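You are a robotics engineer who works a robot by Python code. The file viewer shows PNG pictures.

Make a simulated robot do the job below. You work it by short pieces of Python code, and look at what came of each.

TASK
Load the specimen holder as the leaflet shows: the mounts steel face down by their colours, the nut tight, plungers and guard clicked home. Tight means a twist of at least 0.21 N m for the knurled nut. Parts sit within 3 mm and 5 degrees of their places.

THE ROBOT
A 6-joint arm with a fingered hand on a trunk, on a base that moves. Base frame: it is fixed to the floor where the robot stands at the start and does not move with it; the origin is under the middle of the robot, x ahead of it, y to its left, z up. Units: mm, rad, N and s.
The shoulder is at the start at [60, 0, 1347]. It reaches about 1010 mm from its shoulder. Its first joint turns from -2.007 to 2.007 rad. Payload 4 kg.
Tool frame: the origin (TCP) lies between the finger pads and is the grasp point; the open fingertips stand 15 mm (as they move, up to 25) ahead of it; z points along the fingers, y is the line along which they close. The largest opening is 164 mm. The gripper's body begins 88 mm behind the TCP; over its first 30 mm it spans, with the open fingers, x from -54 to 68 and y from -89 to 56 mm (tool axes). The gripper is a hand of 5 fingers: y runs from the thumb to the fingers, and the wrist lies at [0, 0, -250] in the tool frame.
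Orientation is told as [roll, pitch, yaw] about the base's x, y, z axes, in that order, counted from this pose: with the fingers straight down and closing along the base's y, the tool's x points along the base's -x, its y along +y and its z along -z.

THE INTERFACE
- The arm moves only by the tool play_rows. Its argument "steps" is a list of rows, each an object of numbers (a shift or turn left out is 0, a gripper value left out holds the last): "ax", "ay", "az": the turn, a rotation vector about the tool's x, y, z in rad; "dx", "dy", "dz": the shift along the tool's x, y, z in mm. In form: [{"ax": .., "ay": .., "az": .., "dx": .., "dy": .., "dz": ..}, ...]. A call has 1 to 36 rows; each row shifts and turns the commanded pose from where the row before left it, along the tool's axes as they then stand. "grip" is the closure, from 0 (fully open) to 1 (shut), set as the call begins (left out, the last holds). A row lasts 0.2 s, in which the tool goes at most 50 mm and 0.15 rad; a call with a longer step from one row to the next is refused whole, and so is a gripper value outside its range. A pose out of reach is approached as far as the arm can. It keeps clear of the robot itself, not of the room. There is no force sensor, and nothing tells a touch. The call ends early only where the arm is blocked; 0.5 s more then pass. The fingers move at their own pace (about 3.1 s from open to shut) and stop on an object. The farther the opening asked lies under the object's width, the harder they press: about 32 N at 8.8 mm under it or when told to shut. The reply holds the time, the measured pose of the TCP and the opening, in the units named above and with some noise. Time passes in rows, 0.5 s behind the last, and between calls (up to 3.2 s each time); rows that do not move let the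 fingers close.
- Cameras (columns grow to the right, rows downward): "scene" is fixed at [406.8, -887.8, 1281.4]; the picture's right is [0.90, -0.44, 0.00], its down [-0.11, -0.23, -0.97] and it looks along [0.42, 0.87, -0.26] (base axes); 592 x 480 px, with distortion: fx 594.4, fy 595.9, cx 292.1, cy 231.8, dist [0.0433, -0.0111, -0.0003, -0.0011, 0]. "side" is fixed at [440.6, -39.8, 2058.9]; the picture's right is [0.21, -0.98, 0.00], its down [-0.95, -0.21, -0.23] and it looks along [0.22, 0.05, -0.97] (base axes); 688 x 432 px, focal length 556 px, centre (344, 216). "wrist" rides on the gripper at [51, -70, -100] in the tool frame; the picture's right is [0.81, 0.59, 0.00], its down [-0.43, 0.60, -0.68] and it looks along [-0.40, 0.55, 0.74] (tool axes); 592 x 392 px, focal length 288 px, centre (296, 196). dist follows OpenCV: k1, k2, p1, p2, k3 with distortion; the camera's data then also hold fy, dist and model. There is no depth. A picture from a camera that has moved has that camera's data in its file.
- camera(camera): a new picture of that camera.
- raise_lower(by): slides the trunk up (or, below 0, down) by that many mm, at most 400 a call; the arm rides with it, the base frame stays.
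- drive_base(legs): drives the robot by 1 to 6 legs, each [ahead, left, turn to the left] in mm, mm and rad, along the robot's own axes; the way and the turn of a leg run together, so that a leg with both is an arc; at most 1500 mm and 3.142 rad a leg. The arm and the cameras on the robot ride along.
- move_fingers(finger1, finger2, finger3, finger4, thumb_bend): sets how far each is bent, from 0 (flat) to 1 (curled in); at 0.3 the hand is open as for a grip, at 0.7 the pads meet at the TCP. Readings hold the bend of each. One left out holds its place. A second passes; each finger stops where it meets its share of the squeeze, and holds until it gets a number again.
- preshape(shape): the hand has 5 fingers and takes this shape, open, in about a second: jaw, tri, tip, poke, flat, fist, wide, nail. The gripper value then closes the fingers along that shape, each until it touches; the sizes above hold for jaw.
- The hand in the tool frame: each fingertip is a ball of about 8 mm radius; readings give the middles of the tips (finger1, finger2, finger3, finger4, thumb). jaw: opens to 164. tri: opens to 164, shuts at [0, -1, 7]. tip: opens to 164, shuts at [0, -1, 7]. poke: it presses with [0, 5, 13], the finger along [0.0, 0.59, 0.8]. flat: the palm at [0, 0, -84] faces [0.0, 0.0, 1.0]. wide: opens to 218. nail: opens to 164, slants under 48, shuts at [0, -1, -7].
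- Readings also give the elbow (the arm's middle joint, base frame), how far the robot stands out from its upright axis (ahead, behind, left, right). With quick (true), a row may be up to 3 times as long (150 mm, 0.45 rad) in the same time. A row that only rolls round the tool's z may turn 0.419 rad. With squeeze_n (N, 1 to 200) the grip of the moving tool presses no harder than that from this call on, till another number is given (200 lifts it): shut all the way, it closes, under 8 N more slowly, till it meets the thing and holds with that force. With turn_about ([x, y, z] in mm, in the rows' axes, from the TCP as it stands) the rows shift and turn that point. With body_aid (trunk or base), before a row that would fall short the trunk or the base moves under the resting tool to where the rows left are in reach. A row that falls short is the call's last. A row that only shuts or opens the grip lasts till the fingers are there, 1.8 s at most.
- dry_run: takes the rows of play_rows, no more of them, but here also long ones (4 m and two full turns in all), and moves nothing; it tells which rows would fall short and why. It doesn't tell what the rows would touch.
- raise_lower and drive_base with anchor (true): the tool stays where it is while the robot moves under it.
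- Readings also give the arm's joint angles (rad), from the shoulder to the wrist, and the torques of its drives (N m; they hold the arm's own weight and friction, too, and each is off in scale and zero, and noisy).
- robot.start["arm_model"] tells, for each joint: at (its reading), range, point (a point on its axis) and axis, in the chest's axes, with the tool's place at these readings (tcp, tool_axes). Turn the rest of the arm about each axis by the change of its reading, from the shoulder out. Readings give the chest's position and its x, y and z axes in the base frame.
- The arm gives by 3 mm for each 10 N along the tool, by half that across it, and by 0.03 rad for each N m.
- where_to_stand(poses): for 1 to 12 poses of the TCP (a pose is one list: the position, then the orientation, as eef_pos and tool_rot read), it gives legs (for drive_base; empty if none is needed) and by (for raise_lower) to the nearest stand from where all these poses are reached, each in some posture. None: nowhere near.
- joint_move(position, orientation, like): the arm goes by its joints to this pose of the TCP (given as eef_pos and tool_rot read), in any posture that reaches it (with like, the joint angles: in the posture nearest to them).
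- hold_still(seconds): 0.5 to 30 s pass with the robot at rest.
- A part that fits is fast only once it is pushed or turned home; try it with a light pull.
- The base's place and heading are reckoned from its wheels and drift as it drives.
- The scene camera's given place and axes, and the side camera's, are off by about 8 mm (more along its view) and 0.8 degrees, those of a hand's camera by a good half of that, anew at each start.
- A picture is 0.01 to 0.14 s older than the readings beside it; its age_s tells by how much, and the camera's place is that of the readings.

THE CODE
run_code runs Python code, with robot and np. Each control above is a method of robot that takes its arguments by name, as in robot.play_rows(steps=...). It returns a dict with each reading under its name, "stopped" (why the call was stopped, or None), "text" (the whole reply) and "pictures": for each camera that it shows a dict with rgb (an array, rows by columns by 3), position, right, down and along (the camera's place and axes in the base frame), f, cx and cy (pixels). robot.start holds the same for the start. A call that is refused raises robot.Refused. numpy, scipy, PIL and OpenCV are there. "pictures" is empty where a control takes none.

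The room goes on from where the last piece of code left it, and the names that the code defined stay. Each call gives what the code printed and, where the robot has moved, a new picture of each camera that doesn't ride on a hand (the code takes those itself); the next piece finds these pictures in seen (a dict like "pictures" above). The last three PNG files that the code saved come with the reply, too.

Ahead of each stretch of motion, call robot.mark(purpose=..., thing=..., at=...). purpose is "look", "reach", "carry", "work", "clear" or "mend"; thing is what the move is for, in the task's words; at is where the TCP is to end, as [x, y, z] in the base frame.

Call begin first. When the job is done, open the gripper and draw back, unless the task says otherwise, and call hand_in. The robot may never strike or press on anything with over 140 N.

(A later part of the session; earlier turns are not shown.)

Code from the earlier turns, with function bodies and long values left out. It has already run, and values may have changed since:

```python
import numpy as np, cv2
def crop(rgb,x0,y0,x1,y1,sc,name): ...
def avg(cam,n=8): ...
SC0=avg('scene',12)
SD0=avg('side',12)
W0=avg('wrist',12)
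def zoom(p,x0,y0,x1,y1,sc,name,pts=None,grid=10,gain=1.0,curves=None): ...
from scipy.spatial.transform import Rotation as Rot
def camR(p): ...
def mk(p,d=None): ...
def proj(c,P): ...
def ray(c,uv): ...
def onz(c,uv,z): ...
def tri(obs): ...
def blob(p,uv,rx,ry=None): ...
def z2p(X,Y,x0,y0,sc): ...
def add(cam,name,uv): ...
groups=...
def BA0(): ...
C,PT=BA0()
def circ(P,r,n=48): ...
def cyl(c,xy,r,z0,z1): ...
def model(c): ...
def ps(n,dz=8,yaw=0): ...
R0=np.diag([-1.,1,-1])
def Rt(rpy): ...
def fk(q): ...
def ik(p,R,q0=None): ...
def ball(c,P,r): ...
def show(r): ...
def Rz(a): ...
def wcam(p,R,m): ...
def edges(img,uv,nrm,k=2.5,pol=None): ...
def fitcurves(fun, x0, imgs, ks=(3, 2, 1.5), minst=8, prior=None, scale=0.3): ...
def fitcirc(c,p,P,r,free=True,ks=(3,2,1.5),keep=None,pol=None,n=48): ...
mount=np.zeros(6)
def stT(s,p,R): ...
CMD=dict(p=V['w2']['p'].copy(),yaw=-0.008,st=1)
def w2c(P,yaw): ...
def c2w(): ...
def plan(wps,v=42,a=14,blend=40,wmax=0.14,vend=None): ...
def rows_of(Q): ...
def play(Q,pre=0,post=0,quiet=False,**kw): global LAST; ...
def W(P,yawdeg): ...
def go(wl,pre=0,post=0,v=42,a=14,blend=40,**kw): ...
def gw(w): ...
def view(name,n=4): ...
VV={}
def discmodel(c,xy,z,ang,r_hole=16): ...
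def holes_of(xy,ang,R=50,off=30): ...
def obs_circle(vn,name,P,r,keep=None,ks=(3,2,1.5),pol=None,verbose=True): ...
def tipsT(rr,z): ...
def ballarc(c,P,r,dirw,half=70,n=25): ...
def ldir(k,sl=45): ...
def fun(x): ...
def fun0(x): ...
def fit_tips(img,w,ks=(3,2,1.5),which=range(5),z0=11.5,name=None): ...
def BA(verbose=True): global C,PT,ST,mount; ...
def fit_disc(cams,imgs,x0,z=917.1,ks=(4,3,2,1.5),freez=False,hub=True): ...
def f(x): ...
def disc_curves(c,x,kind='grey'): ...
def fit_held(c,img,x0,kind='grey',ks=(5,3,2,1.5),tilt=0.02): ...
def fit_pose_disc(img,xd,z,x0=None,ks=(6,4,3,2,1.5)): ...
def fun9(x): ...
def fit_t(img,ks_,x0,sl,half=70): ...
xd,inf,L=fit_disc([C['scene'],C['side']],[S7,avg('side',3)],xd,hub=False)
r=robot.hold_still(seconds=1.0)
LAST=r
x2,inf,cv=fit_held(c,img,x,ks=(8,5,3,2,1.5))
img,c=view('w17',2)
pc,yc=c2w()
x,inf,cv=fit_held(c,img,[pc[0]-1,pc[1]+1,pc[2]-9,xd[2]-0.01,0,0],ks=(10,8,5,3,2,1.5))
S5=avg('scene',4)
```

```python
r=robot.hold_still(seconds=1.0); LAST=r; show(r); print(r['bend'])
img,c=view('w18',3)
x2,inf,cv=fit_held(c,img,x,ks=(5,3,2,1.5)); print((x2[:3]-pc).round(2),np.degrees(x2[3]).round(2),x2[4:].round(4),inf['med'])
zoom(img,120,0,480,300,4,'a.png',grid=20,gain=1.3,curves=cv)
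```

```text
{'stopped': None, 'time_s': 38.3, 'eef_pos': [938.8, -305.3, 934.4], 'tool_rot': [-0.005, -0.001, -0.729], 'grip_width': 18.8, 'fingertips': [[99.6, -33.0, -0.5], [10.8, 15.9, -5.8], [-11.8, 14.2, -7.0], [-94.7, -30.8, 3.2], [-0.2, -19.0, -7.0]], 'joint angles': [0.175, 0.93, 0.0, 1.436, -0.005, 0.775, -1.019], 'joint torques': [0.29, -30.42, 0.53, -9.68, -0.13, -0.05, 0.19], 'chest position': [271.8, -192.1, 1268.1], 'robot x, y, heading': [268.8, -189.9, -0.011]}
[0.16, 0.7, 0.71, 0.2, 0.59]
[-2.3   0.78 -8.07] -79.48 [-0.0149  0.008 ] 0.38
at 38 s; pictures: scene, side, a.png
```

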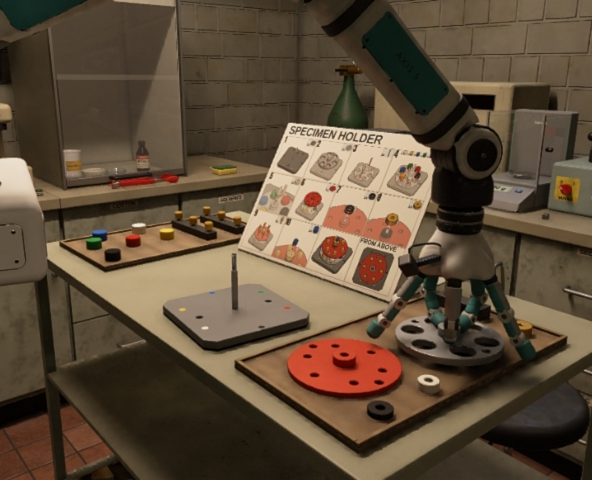

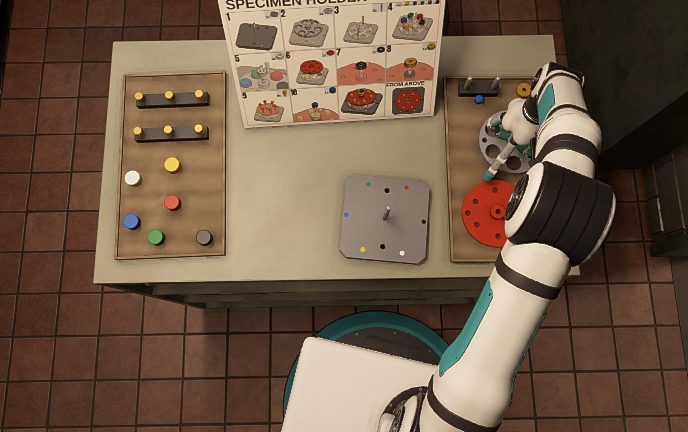

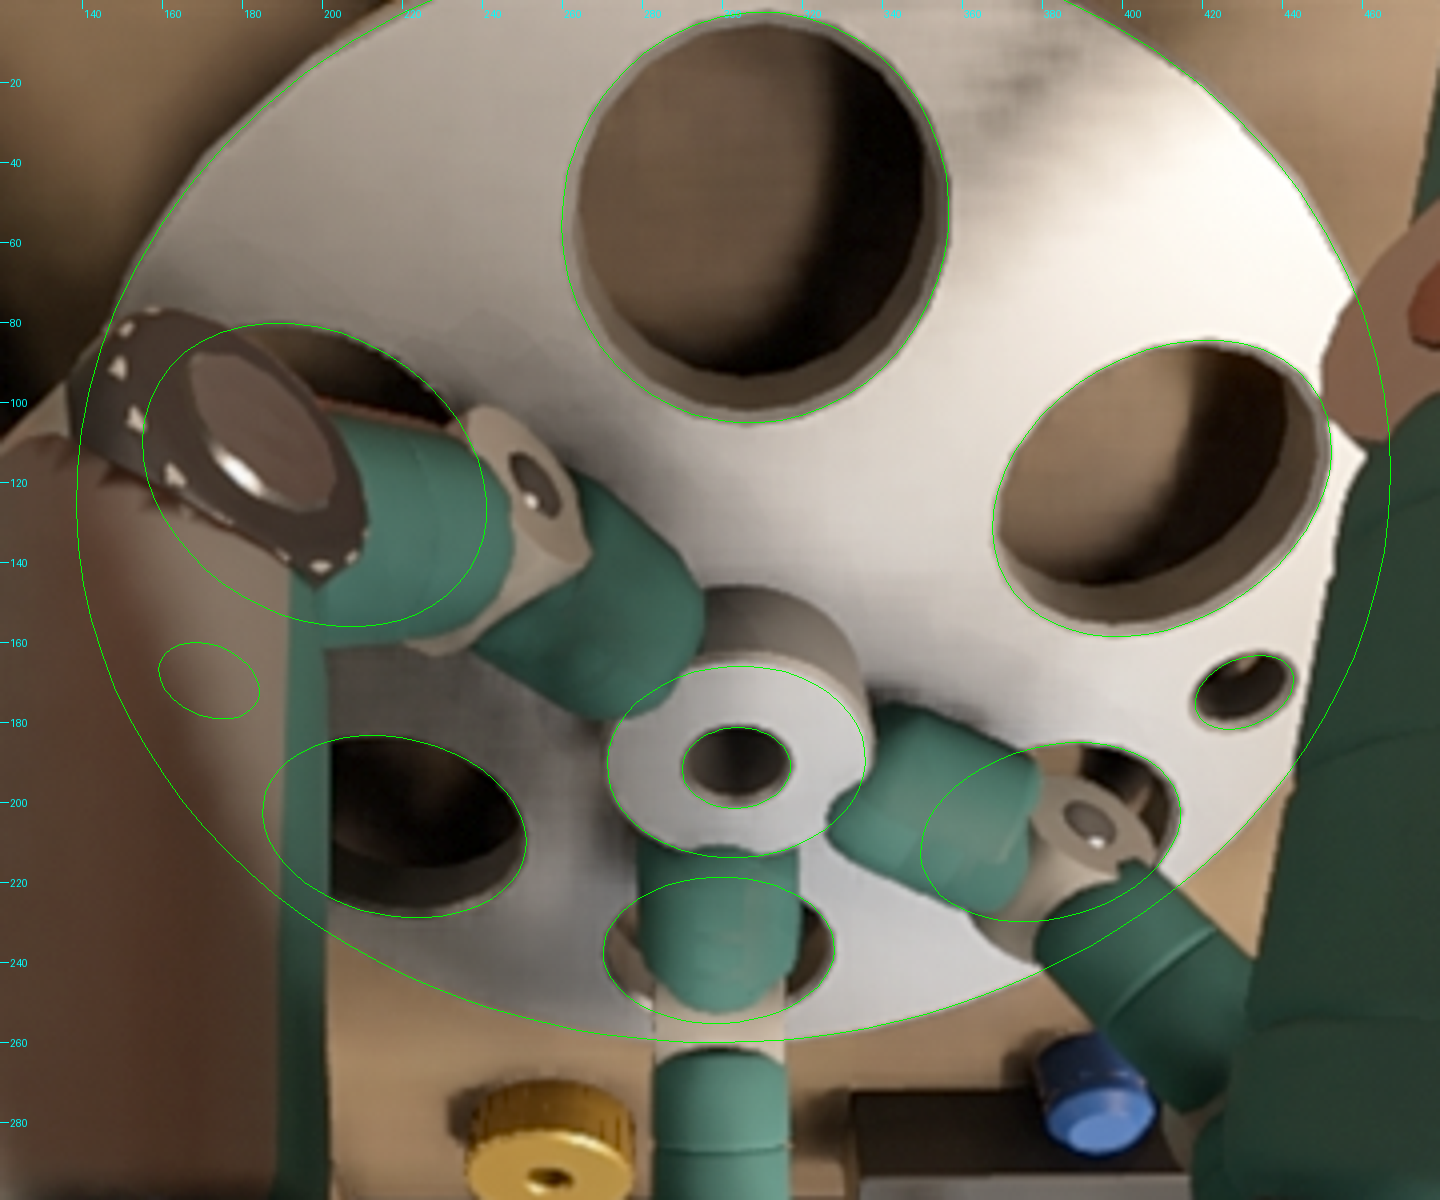

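```python
def shift(a,b,box):
    x0,y0,x1,y1=box; A=cv2.cvtColor(a['rgb'],cv2.COLOR_RGB2GRAY).astype(np.float32); B=cv2.cvtColor(b['rgb'],cv2.COLOR_RGB2GRAY).astype(np.float32)
    M=np.array([[1,0,x0],[0,1,y0]],np.float32)
    cc,M=cv2.findTransformECC(A[y0:y1,x0:x1],B,M,cv2.MOTION_TRANSLATION,(3,100,1e-6),None,1); return (M[:,2]-[x0,y0]).round(2)
for a,b in(('w14','w15'),('w17','w18'),('w16','w17')):
    print(a,b,{n:shift(VV[a]['img'],VV[b]['img'],bx).tolist() for n,bx in dict(hub=(285,175,322,205),thumb=(240,112,270,150),f2=(362,185,400,230),f3=(278,240,322,272)).items()})
c=wcam(np.zeros(3),np.eye(3),mount); print(proj(c,[0,0,-5])-proj(c,[0,0,-6]))
```

```text
w14 w15 {'hub': [-0.21, -0.83], 'thumb': [0.04, 0.03], 'f2': [-0.26, -0.34], 'f3': [-0.14, -0.49]}
w17 w18 {'hub': [-0.18, -0.88], 'thumb': [-0.2, -0.38], 'f2': [-0.37, -0.95], 'f3': [0.12, -0.72]}
w16 w17 {'hub': [0.79, -1.61], 'thumb': [2.51, 2.48], 'f2': [-2.4, -0.23], 'f3': [-0.53, -1.56]}
[-0.02507763 -1.51614136]
at 38 s; pictures: none, as the robot has not moved
```

```python
pc,yc=c2w(); post=PT['post'][:2].copy()
d=PT['hF']-PT['hN']; bang=np.arctan2(d[1],d[0]); cen=(PT['hF']+PT['hN'])[:2]/2; print(np.degrees(bang),cen,post, np.mean([PT[n][:2] for n in groups['base'][:6]],0))
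post=(post+cen)/2
yaw=-42+np.degrees(bang)+78.4; off=(Rz(np.radians(yaw+42))@(x2[:3]-pc))[:2]; tgt=post-off; print(yaw,tgt)
wl=[[pc[0],pc[1],975,-42],[800,-160,1034,22],[tgt[0],tgt[1],1032,yaw]]
Q=plan([W(w[:3],w[3]) for w in wl],v=40,a=12,blend=[30,30]); print(len(Q)); print(np.c_[Q[:,:3].round(),np.hypot(*(Q[:,:2]-post).T).round()])
r=play(Q); print(r['fingertips'])
img,c=view('w19',1); img,c=view('w19',3); S8=avg('scene',5); D8=avg('side',5)
pc,yc=c2w()
x3,inf,cv=fit_held(c,img,[post[0],post[1],pc[2]-8.5,bang-0.018,0,0],ks=(8,5,3,2,1.5)); print((x3[:3]-pc).round(2),x3[:2],np.degrees(x3[3]).round(2),x3[4:].round(4),inf['med'])
zoom(img,0,0,592,392,2.5,'a.png',grid=50,gain=1.3,curves=cv+[proj(c,circ(PT[n],4.7)) for n in groups['base']])
zoom(S8,140,170,330,350,7,'b.png',gain=1.5,curves=disc_curves(C['scene'],x3)[:1])
zoom(D8,320,150,450,280,9,'c.png',gain=1.3,curves=disc_curves(C['side'],x3))
```

```text
7.366092947611221 [708.41973595 -66.48893134] [708.84883117 -66.12345521] [708.55898705 -66.57721816]
43.76609294761123 [709.58344141 -64.07203548]
16
[[ 940. -303.  941.  331.]
 [ 939. -302.  960.  329.]
 [ 928. -291.  980.  314.]
 [ 912. -275.  987.  291.]
 [ 896. -258.  994.  268.]
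 [ 880. -242. 1000.  245.]
 [ 864. -226. 1007.  223.]
 [ 848. -209. 1014.  200.]
 [ 832. -193. 1021.  177.]
 [ 816. -177. 1028.  154.]
 [ 796. -156. 1033.  126.]
 [ 771. -130. 1033.   89.]
 [ 746. -103. 1033.   52.]
 [ 727.  -82. 1032.   24.]
 [ 716.  -70. 1032.    8.]
 [ 712.  -66. 1032.    3.]]
t 41.8 rows 16 cmd(w) [ 709.6  -64.1 1032. ] 43.8 read-cmd [-3.   0.1  0.2] [-0.002  0.004] -0.002 w 18.4 tq [-0.29, -17.09, 0.54, -8.0, -0.05, -0.13, 0.21]
[[99.6, -33.0, -0.5], [12.1, 14.2, -5.4], [-10.0, 13.0, -7.2], [-94.7, -30.8, 3.2], [0.0, -18.7, -5.7]]
[-0.95 -2.28 -8.86] [708.63518438 -66.3560411 ] 7.29 [ 0.0083 -0.0146] 0.46
at 42 s; pictures: scene, side, a.png, b.png, c.png
```

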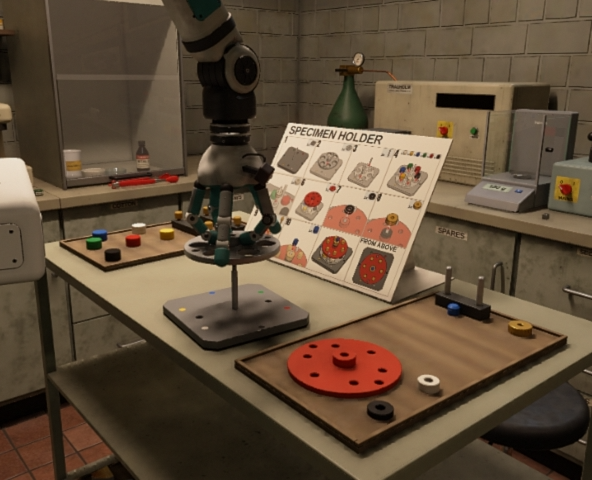

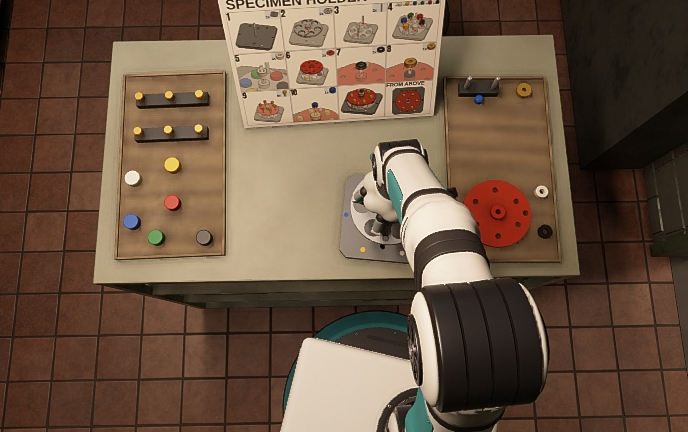

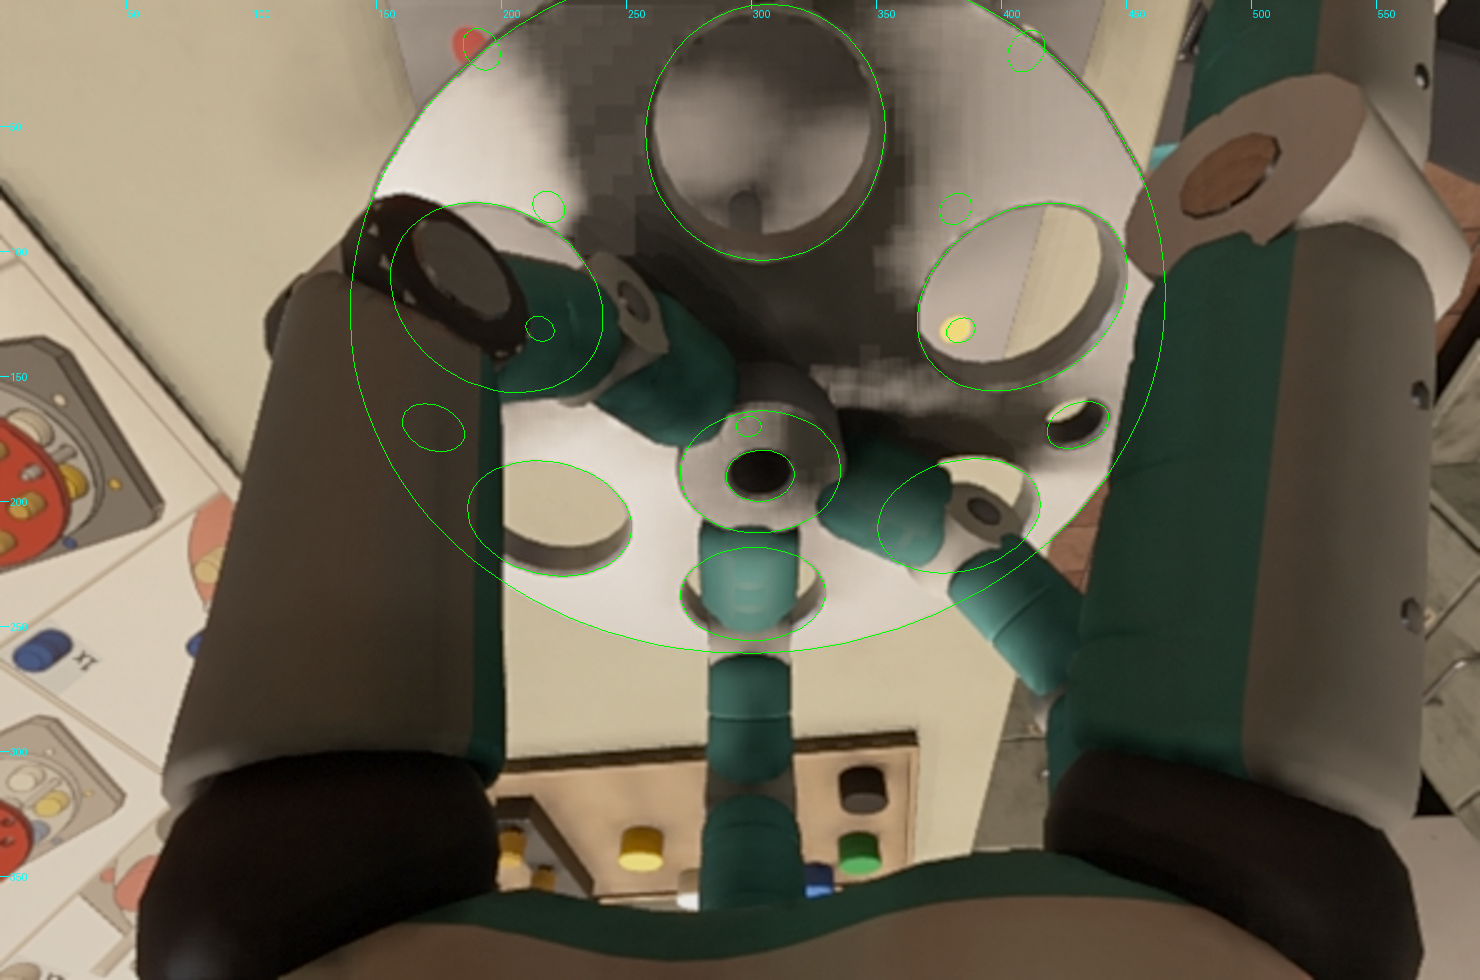

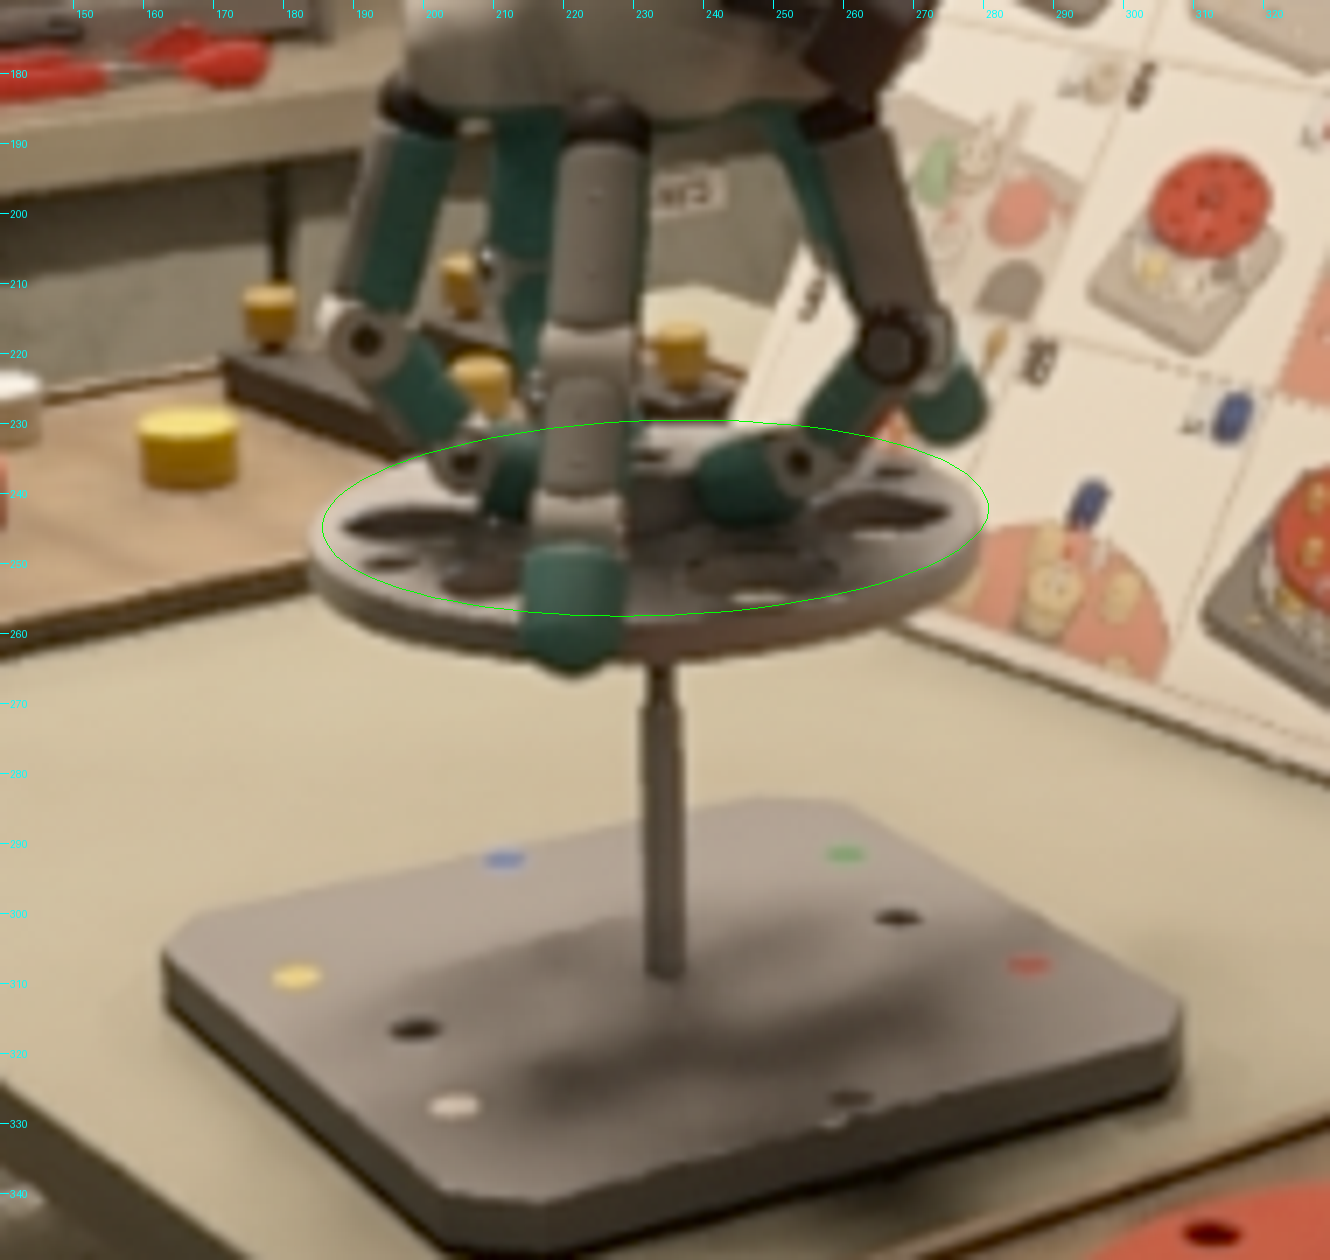

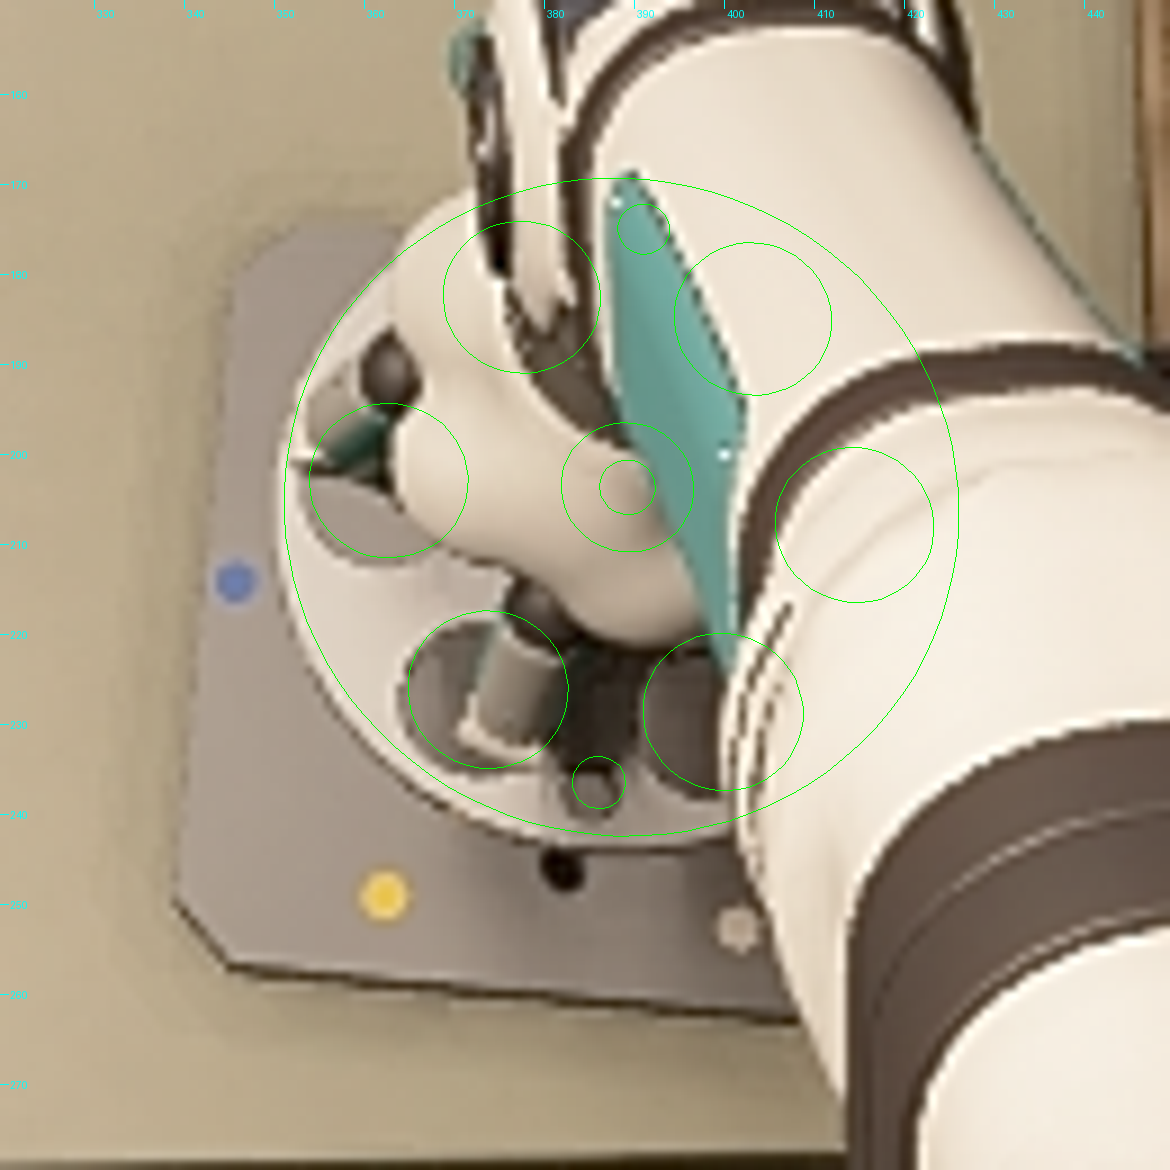

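```python
def posecam(e):
    pc,yc=c2w(); return wcam(pc+e[:3],Rot.from_rotvec(e[3:6]).as_matrix()@Rz(yc)@R0,mount)
def vline(c,xy,r,z0,z1,n=15):
    d=np.array(xy[:2])-c['t'][:2]; L=np.linalg.norm(d); d/=L; u=np.array([-d[1],d[0]]); s=r/L; out=[]
    for sg in(1,-1):
        q=np.array(xy[:2])+r*(sg*u*np.sqrt(1-s*s)-d*s); out.append(proj(c,np.c_[np.full(n,q[0]),np.full(n,q[1]),np.linspace(z0,z1,n)]))
    return out
xs,inf=fitcurves(lambda x:[(i,u,None,None) for i,cc in enumerate((C['scene'],C['side'])) for j,u in enumerate(disc_curves(cc,x)) if j not in(1,2)],x3+[-2,0,-0.5,0,0,0],[S8,D8],ks=(2,1.5,1.2),prior=lambda y:(y[4:6]-x3[4:6])/0.003)
print('fixed',xs.round(3),np.degrees(xs[3]),inf['med'])
def fe(e):
    c=posecam(e); L=[(0,proj(c,circ(PT[n],4.6)),None,None) for n in('dr','dy')]
    L+=[(0,proj(c,circ(PT[n],15)),None,None) for n in('my','mk','mg')]
    L+=[(0,u,None,None) for u in vline(c,post,5,917,932)]+[(0,proj(c,circ([*post,915.3],5)),None,None)]
    return L
e,inf=fitcurves(fe,[-2.5,0,0,0,0,0],[img],ks=(4,3,2,1.5),prior=lambda y:y/[8,8,3,.01,.01,.02]); print(e.round(4),inf['med'])
x4,inf,cv=fit_held(posecam(e),img,x3+np.r_[e[:3],0,0,0],ks=(3,2,1.5)); print('wrist',x4.round(3),np.degrees(x4[3]),'post',post)
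zoom(img,160,0,440,150,5,'a.png',curves=[l[1] for l in fe(e)],gain=1.6)
zoom(img,190,280,400,380,6,'b.png',curves=[l[1] for l in fe(e)])
zoom(D8,330,160,420,260,10,'c.png',gain=1.3,curves=disc_curves(C['side'],xs))
```

```text
fixed [ 7.061590e+02 -6.532200e+01  1.021579e+03  1.260000e-01  0.000000e+00
 -1.900000e-02] 7.242619331554133 0.42
[-1.5425  1.0051 -1.7138 -0.0036  0.0046 -0.0025] 0.16
wrist [ 7.070650e+02 -6.537300e+01  1.021401e+03  1.250000e-01  6.000000e-03
 -9.000000e-03] 7.186112483227592 post [708.63428356 -66.30619327]
at 42 s; pictures: a.png, b.png, c.png
```

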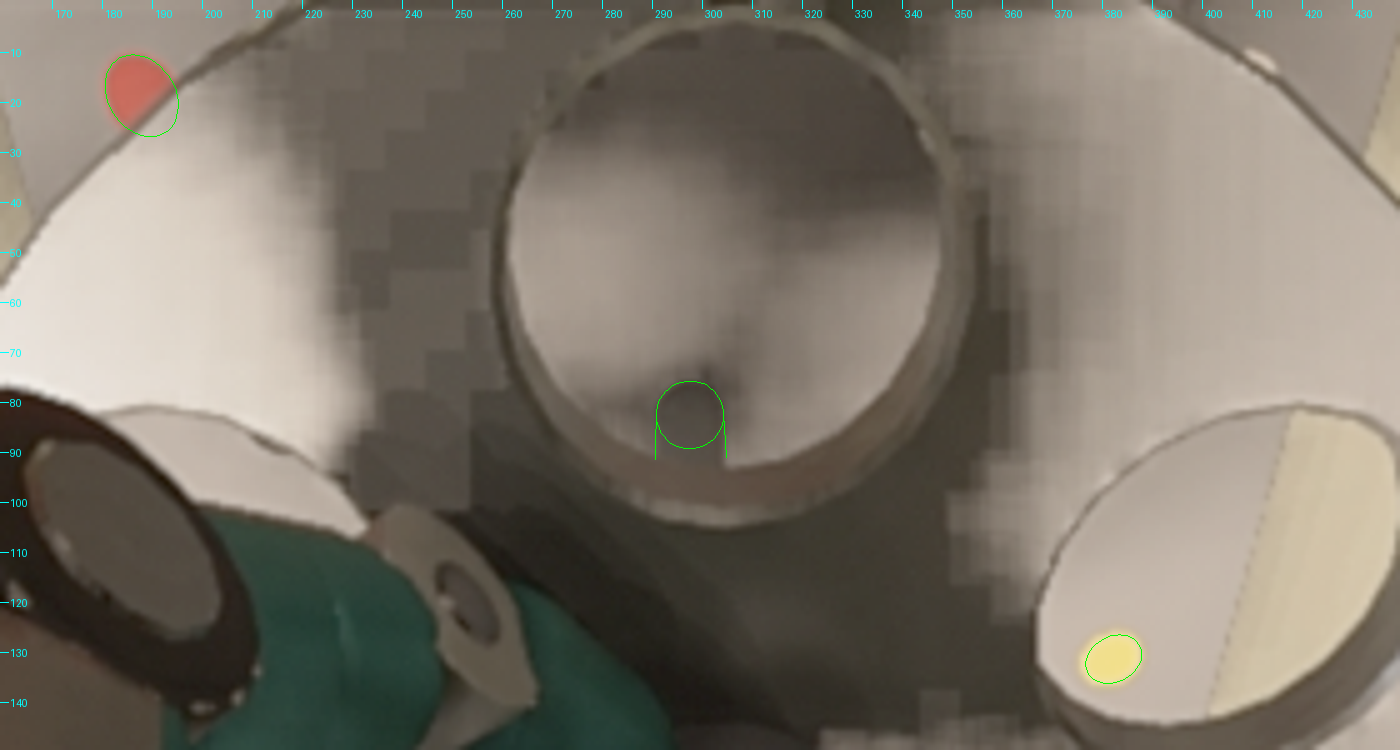

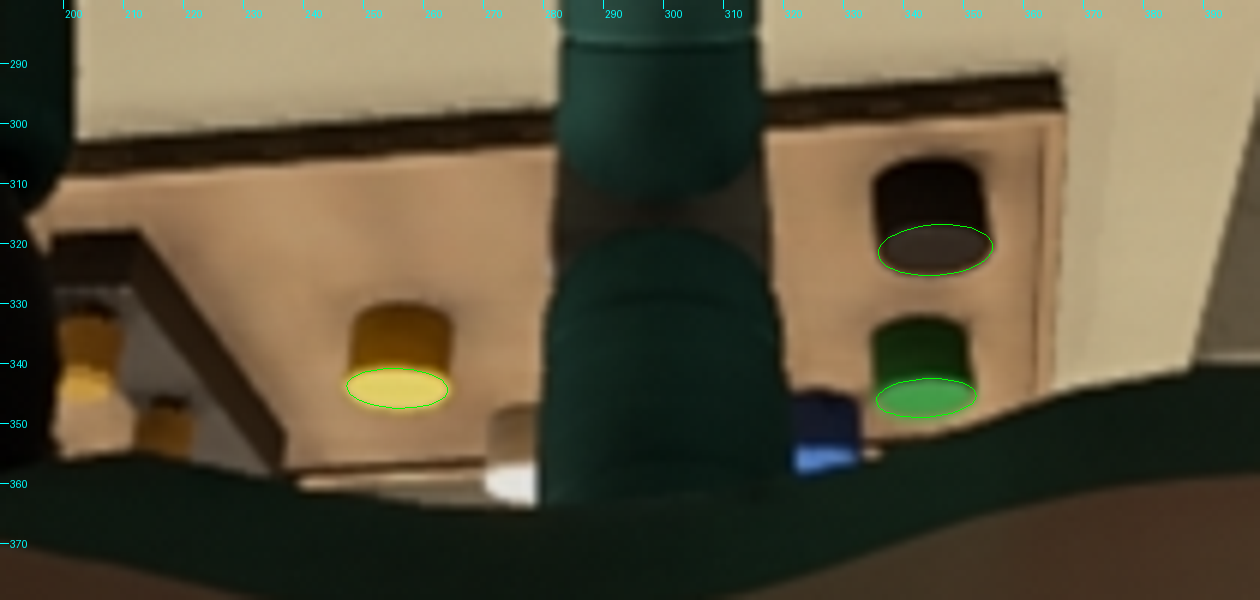

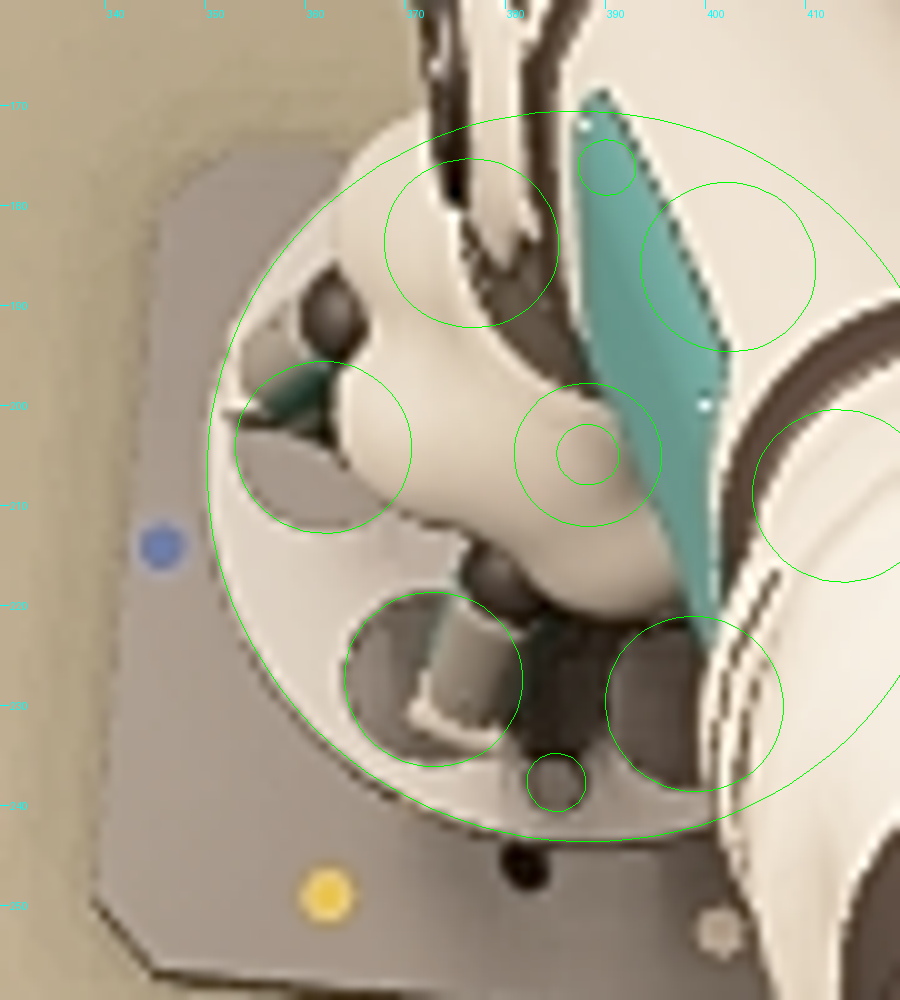

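```python
def zerr(r=None): r=r or LAST; return r['eef_pos'][2]-CMD['p'][2]
pc,yc=c2w(); tx,ty=pc[0]+1.9,pc[1]-0.95; yaw=np.degrees(yc)+0.12
go([[tx,ty,1031,yaw],[tx,ty,1017,yaw]],v=6,a=3,blend=1)
if zerr()<3.5:
    go([[tx,ty,988,yaw]],v=12,a=8)
    if zerr()<3.5: go([[tx,ty,938.5,yaw]],v=16,a=8)
print(LAST['fingertips'])
img,c=view('w20',1); img,c=view('w20',3); S8=avg('scene',4); D8=avg('side',4)
pc,yc=c2w()
x3,inf,cv=fit_held(c,img,[pc[0]-1,pc[1]-2.3,pc[2]-9,bang,0,0],ks=(8,5,3,2,1.5)); print((x3[:3]-pc).round(2),x3[:2],np.degrees(x3[3]).round(2),x3[4:].round(4),inf['med'])
zoom(img,0,0,592,392,2.5,'a.png',grid=50,gain=1.3,curves=cv+[proj(c,circ(PT[n],4.7)) for n in groups['base']])
zoom(S8,150,220,320,355,8,'b.png',gain=1.5)
```

```text
t 43.2 rows 5 cmd(w) [ 711.5  -65.  1017. ] 43.9 read-cmd [-0.9 -0.9  0.8] [0.    0.005] 0.006 w 18.4 tq [0.02, -17.77, 0.53, -7.9, -0.14, -0.02, 0.24]
t 44.2 rows 4 cmd(w) [711.5 -65.  988. ] 43.9 read-cmd [-1.9 -0.7  0.6] [0.002 0.005] 0.006 w 18.5 tq [1.11, -19.18, 0.5, -7.39, -0.3, -0.32, 0.18]
t 45.5 rows 5 cmd(w) [711.5 -65.  938.5] 43.9 read-cmd [-2.2  0.2  1. ] [0.    0.005] 0.006 w 18.4 tq [1.54, -19.49, 0.6, -6.09, -0.36, -0.43, 0.15]
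[[99.6, -33.0, -0.5], [11.4, 15.3, -5.9], [-10.9, 14.3, -7.0], [-94.7, -30.8, 3.2], [0.0, -18.7, -5.7]]
[-0.93 -2.07 -9.57] [710.54876311 -67.08704165] 7.67 [ 0.0085 -0.0044] 0.42
at 45 s; pictures: scene, side, a.png, b.png
```

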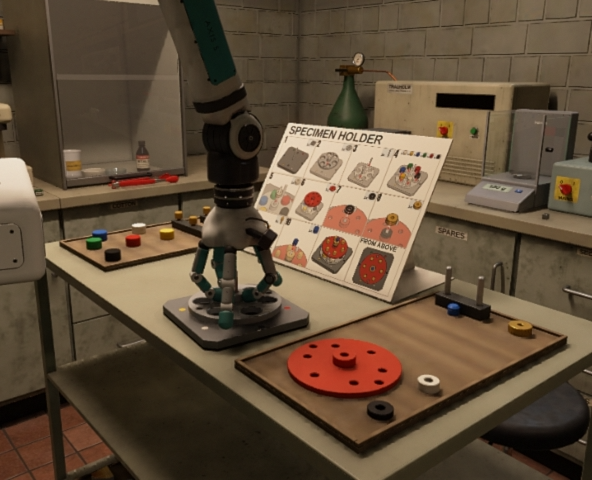

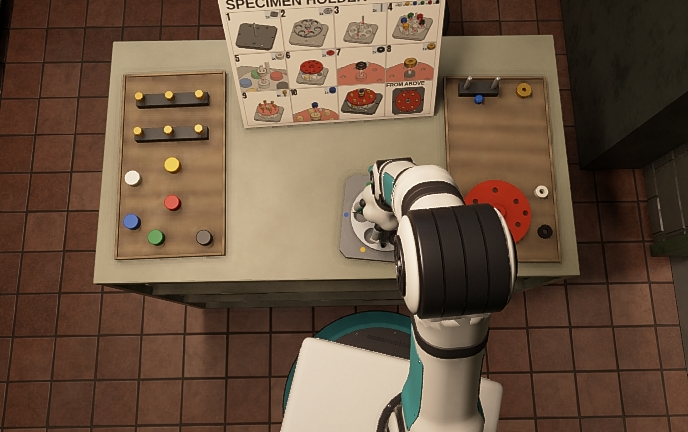

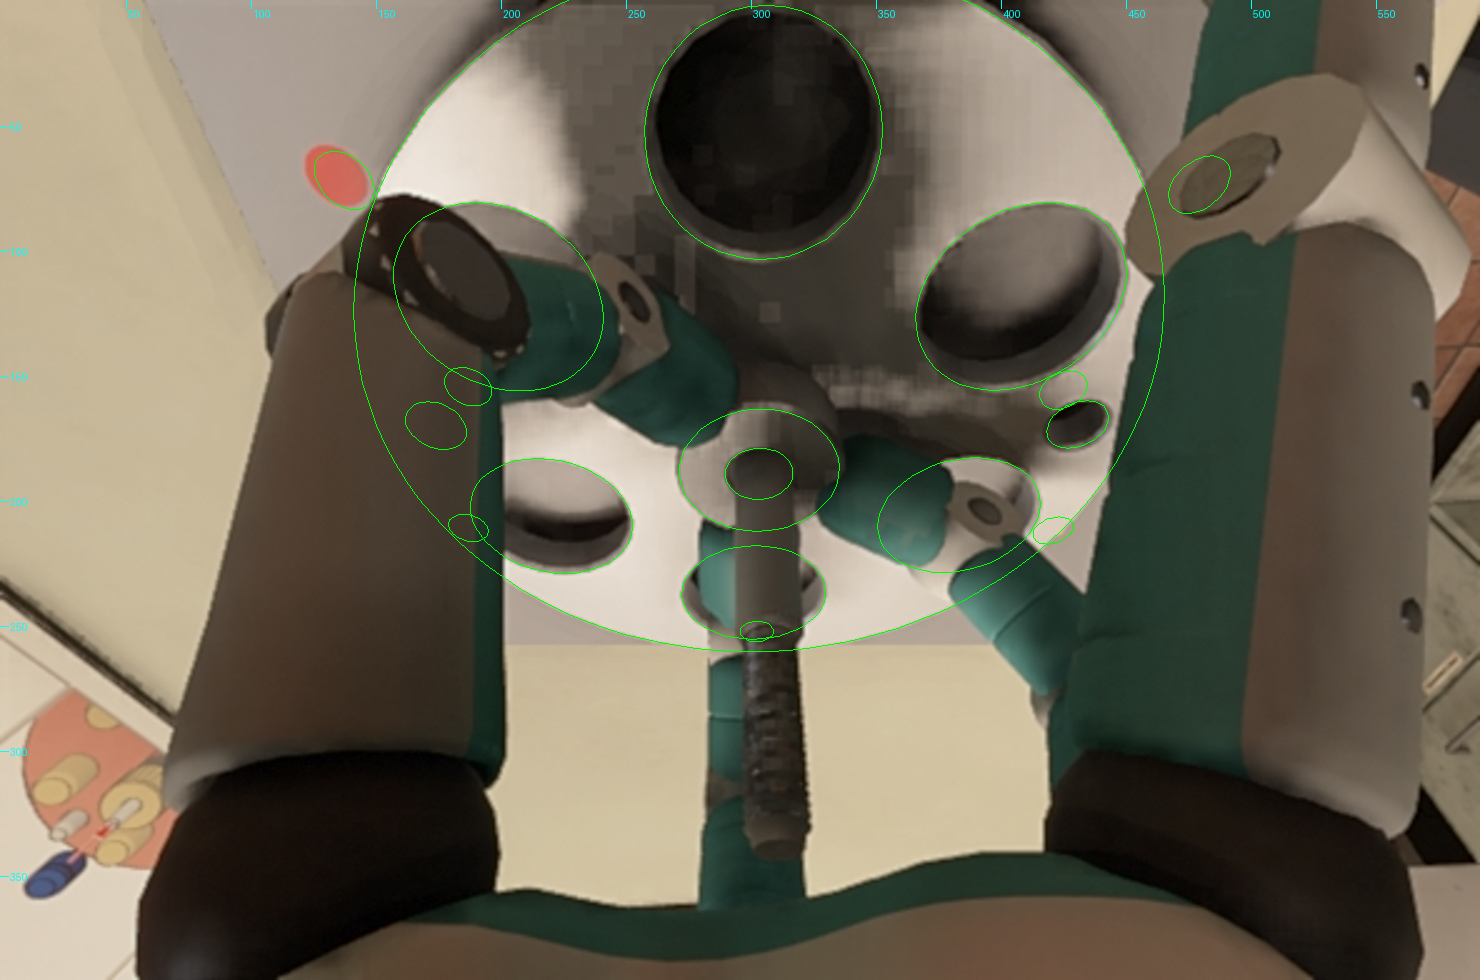

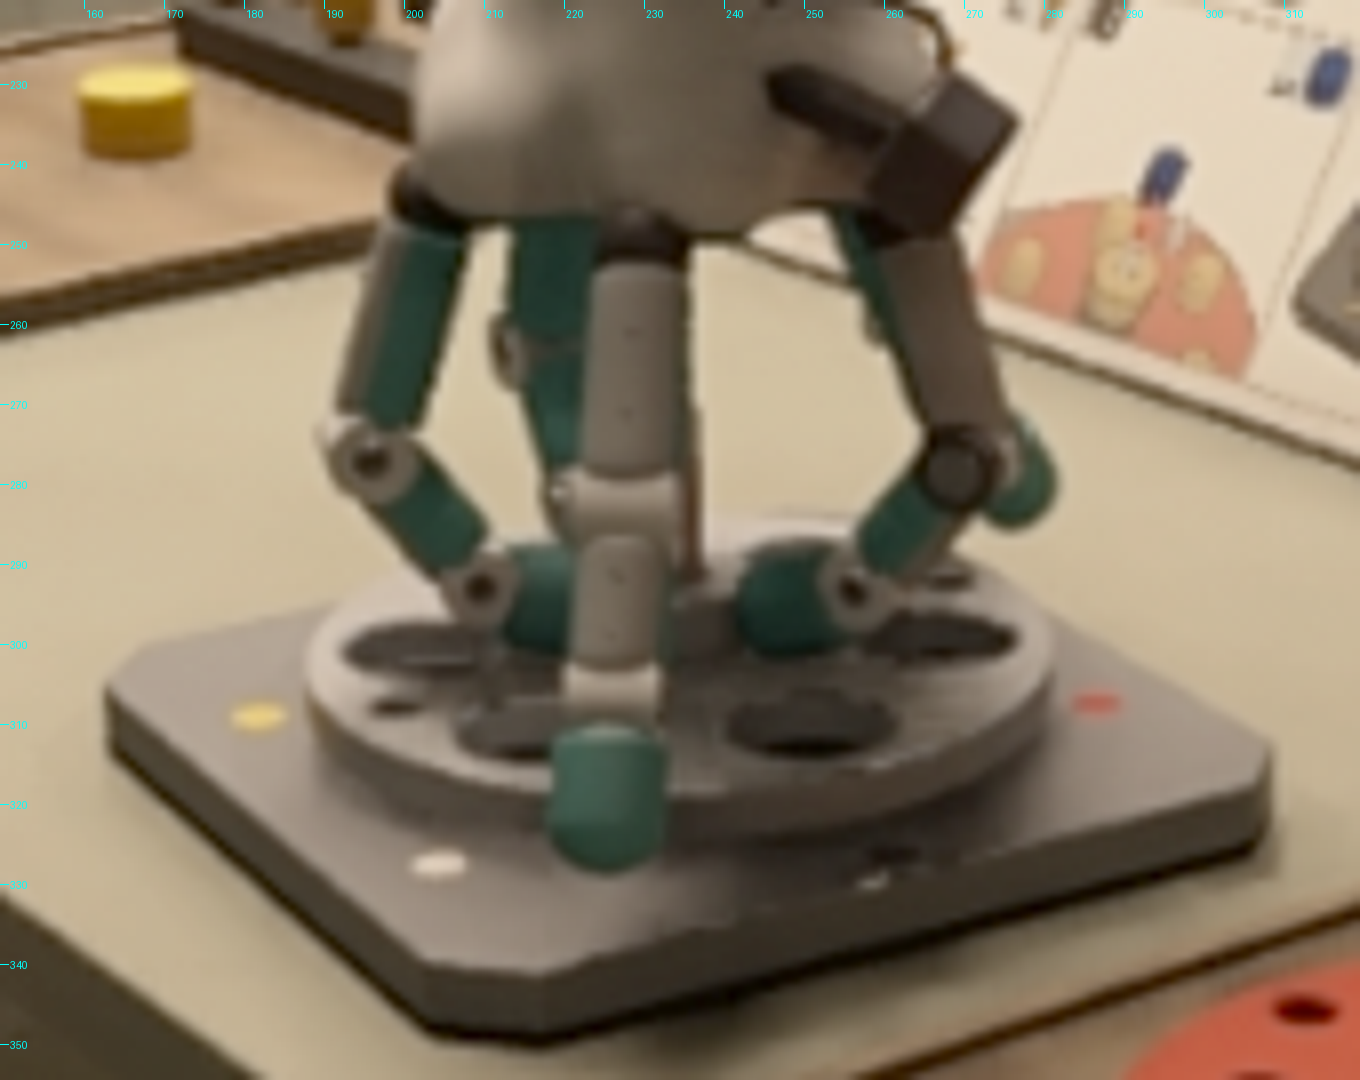

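```python
ZB=915.3
def bp(u,v,z=ZB,B=None):
    B=BASE if B is None else B
    u=np.atleast_1d(u).astype(float); v=np.atleast_1d(v).astype(float); u,v=np.broadcast_arrays(u,v)
    return np.c_[B[0]+u*np.cos(B[2])-v*np.sin(B[2]),B[1]+u*np.sin(B[2])+v*np.cos(B[2]),np.full(len(u),z)]
BASE=np.array([708.55,-66.45,bang])
def base_edges(c,h,B=None,n=40):
    s=np.linspace(-(h-16),h-16,n); return [proj(c,bp(*a,B=B)) for a in((h,s),(-h,s),(s,h),(s,-h))]
DOT={'dg':30,'db':90,'dy':150,'dw':210,'dk':270,'dr':330}
def dotP(n,B=None): a=np.radians(DOT[n]); return bp(82.1*np.cos(a),82.1*np.sin(a),B=B)[0]
for n in DOT: print(n,(Rz(-bang)@(PT[n]-[*BASE[:2],ZB])).round(1))
x,inf=fitcurves(lambda x:[(i,u,None,None) for i,cc in enumerate((C['w0'],C['scene'],C['side'])) for u in base_edges(cc,x[3],x[:3])],[*BASE,89],[W0,SC0,SD0],ks=(2,1.5,1.2),minst=5); print(x,np.degrees(x[2]),inf['med'])
HB=x[3]
```

```text
dg [71.  41.   0.1]
db [-0.1 82.1  0. ]
dy [-71.3  40.9   0.1]
dw [-71.1 -41.2   0.1]
dk [  0.2 -82.5   0. ]
dr [ 71.3 -41.    0.1]
[ 7.08061271e+02 -6.69217718e+01  1.30602178e-01  8.99511370e+01] 7.482953613765449 0.11
at 45 s; pictures: none, as the robot has not moved
```

```python
HB=90.0
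def fe(e):
    c=posecam(e); L=[(0,proj(c,circ(dotP(n),4.6)),None,None) for n in('dr',)]
    L+=[(0,u,None,None) for u in base_edges(c,HB,n=60)]
    L+=[(0,u,None,None) for u in vline(c,BASE,4.85,948,972)]
    return L
e,inf=fitcurves(fe,[-1.5,1,-1,0,0,0],[img],ks=(5,4,3,2,1.5),minst=5,prior=lambda y:y/[8,8,3,.006,.006,.02]); print(e.round(4),inf['med'])
x4,inf,cv=fit_held(posecam(e),img,x3+np.r_[e[:3],0,0,0],ks=(3,2,1.5)); print('wrist',x4.round(3),np.degrees(x4[3]),'base',BASE,np.degrees(bang))
xs,inf=fitcurves(lambda x:[(i,u,None,None) for i,cc in enumerate((C['scene'],C['side'])) for j,u in enumerate(disc_curves(cc,x)) if j not in(1,2)],x4,[S8,D8],ks=(2,1.5,1.2),prior=lambda y:(y[4:6]-x4[4:6])/0.003)
print('fixed',xs.round(3),np.degrees(xs[3]),inf['med'])
zoom(img,0,0,592,392,2.5,'a.png',grid=50,gain=1.3,curves=[l[1] for l in fe(e)])
zoom(img,280,235,340,350,10,'b.png',gain=2.2)
```

```text
[-1.241e+00  2.036e-01  8.491e-01 -4.000e-04  9.200e-03  6.400e-03] 0.23
wrist [ 7.09243e+02 -6.69350e+01  9.29860e+02  1.40000e-01  8.00000e-03
  5.00000e-03] 8.02678477191208 base [ 7.08550000e+02 -6.64500000e+01  1.28562575e-01] 7.366092947611221
fixed [ 7.09026e+02 -6.66780e+01  9.29304e+02  1.36000e-01 -8.00000e-03
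  3.00000e-03] 7.78602506841558 0.31
at 45 s; pictures: a.png, b.png
```

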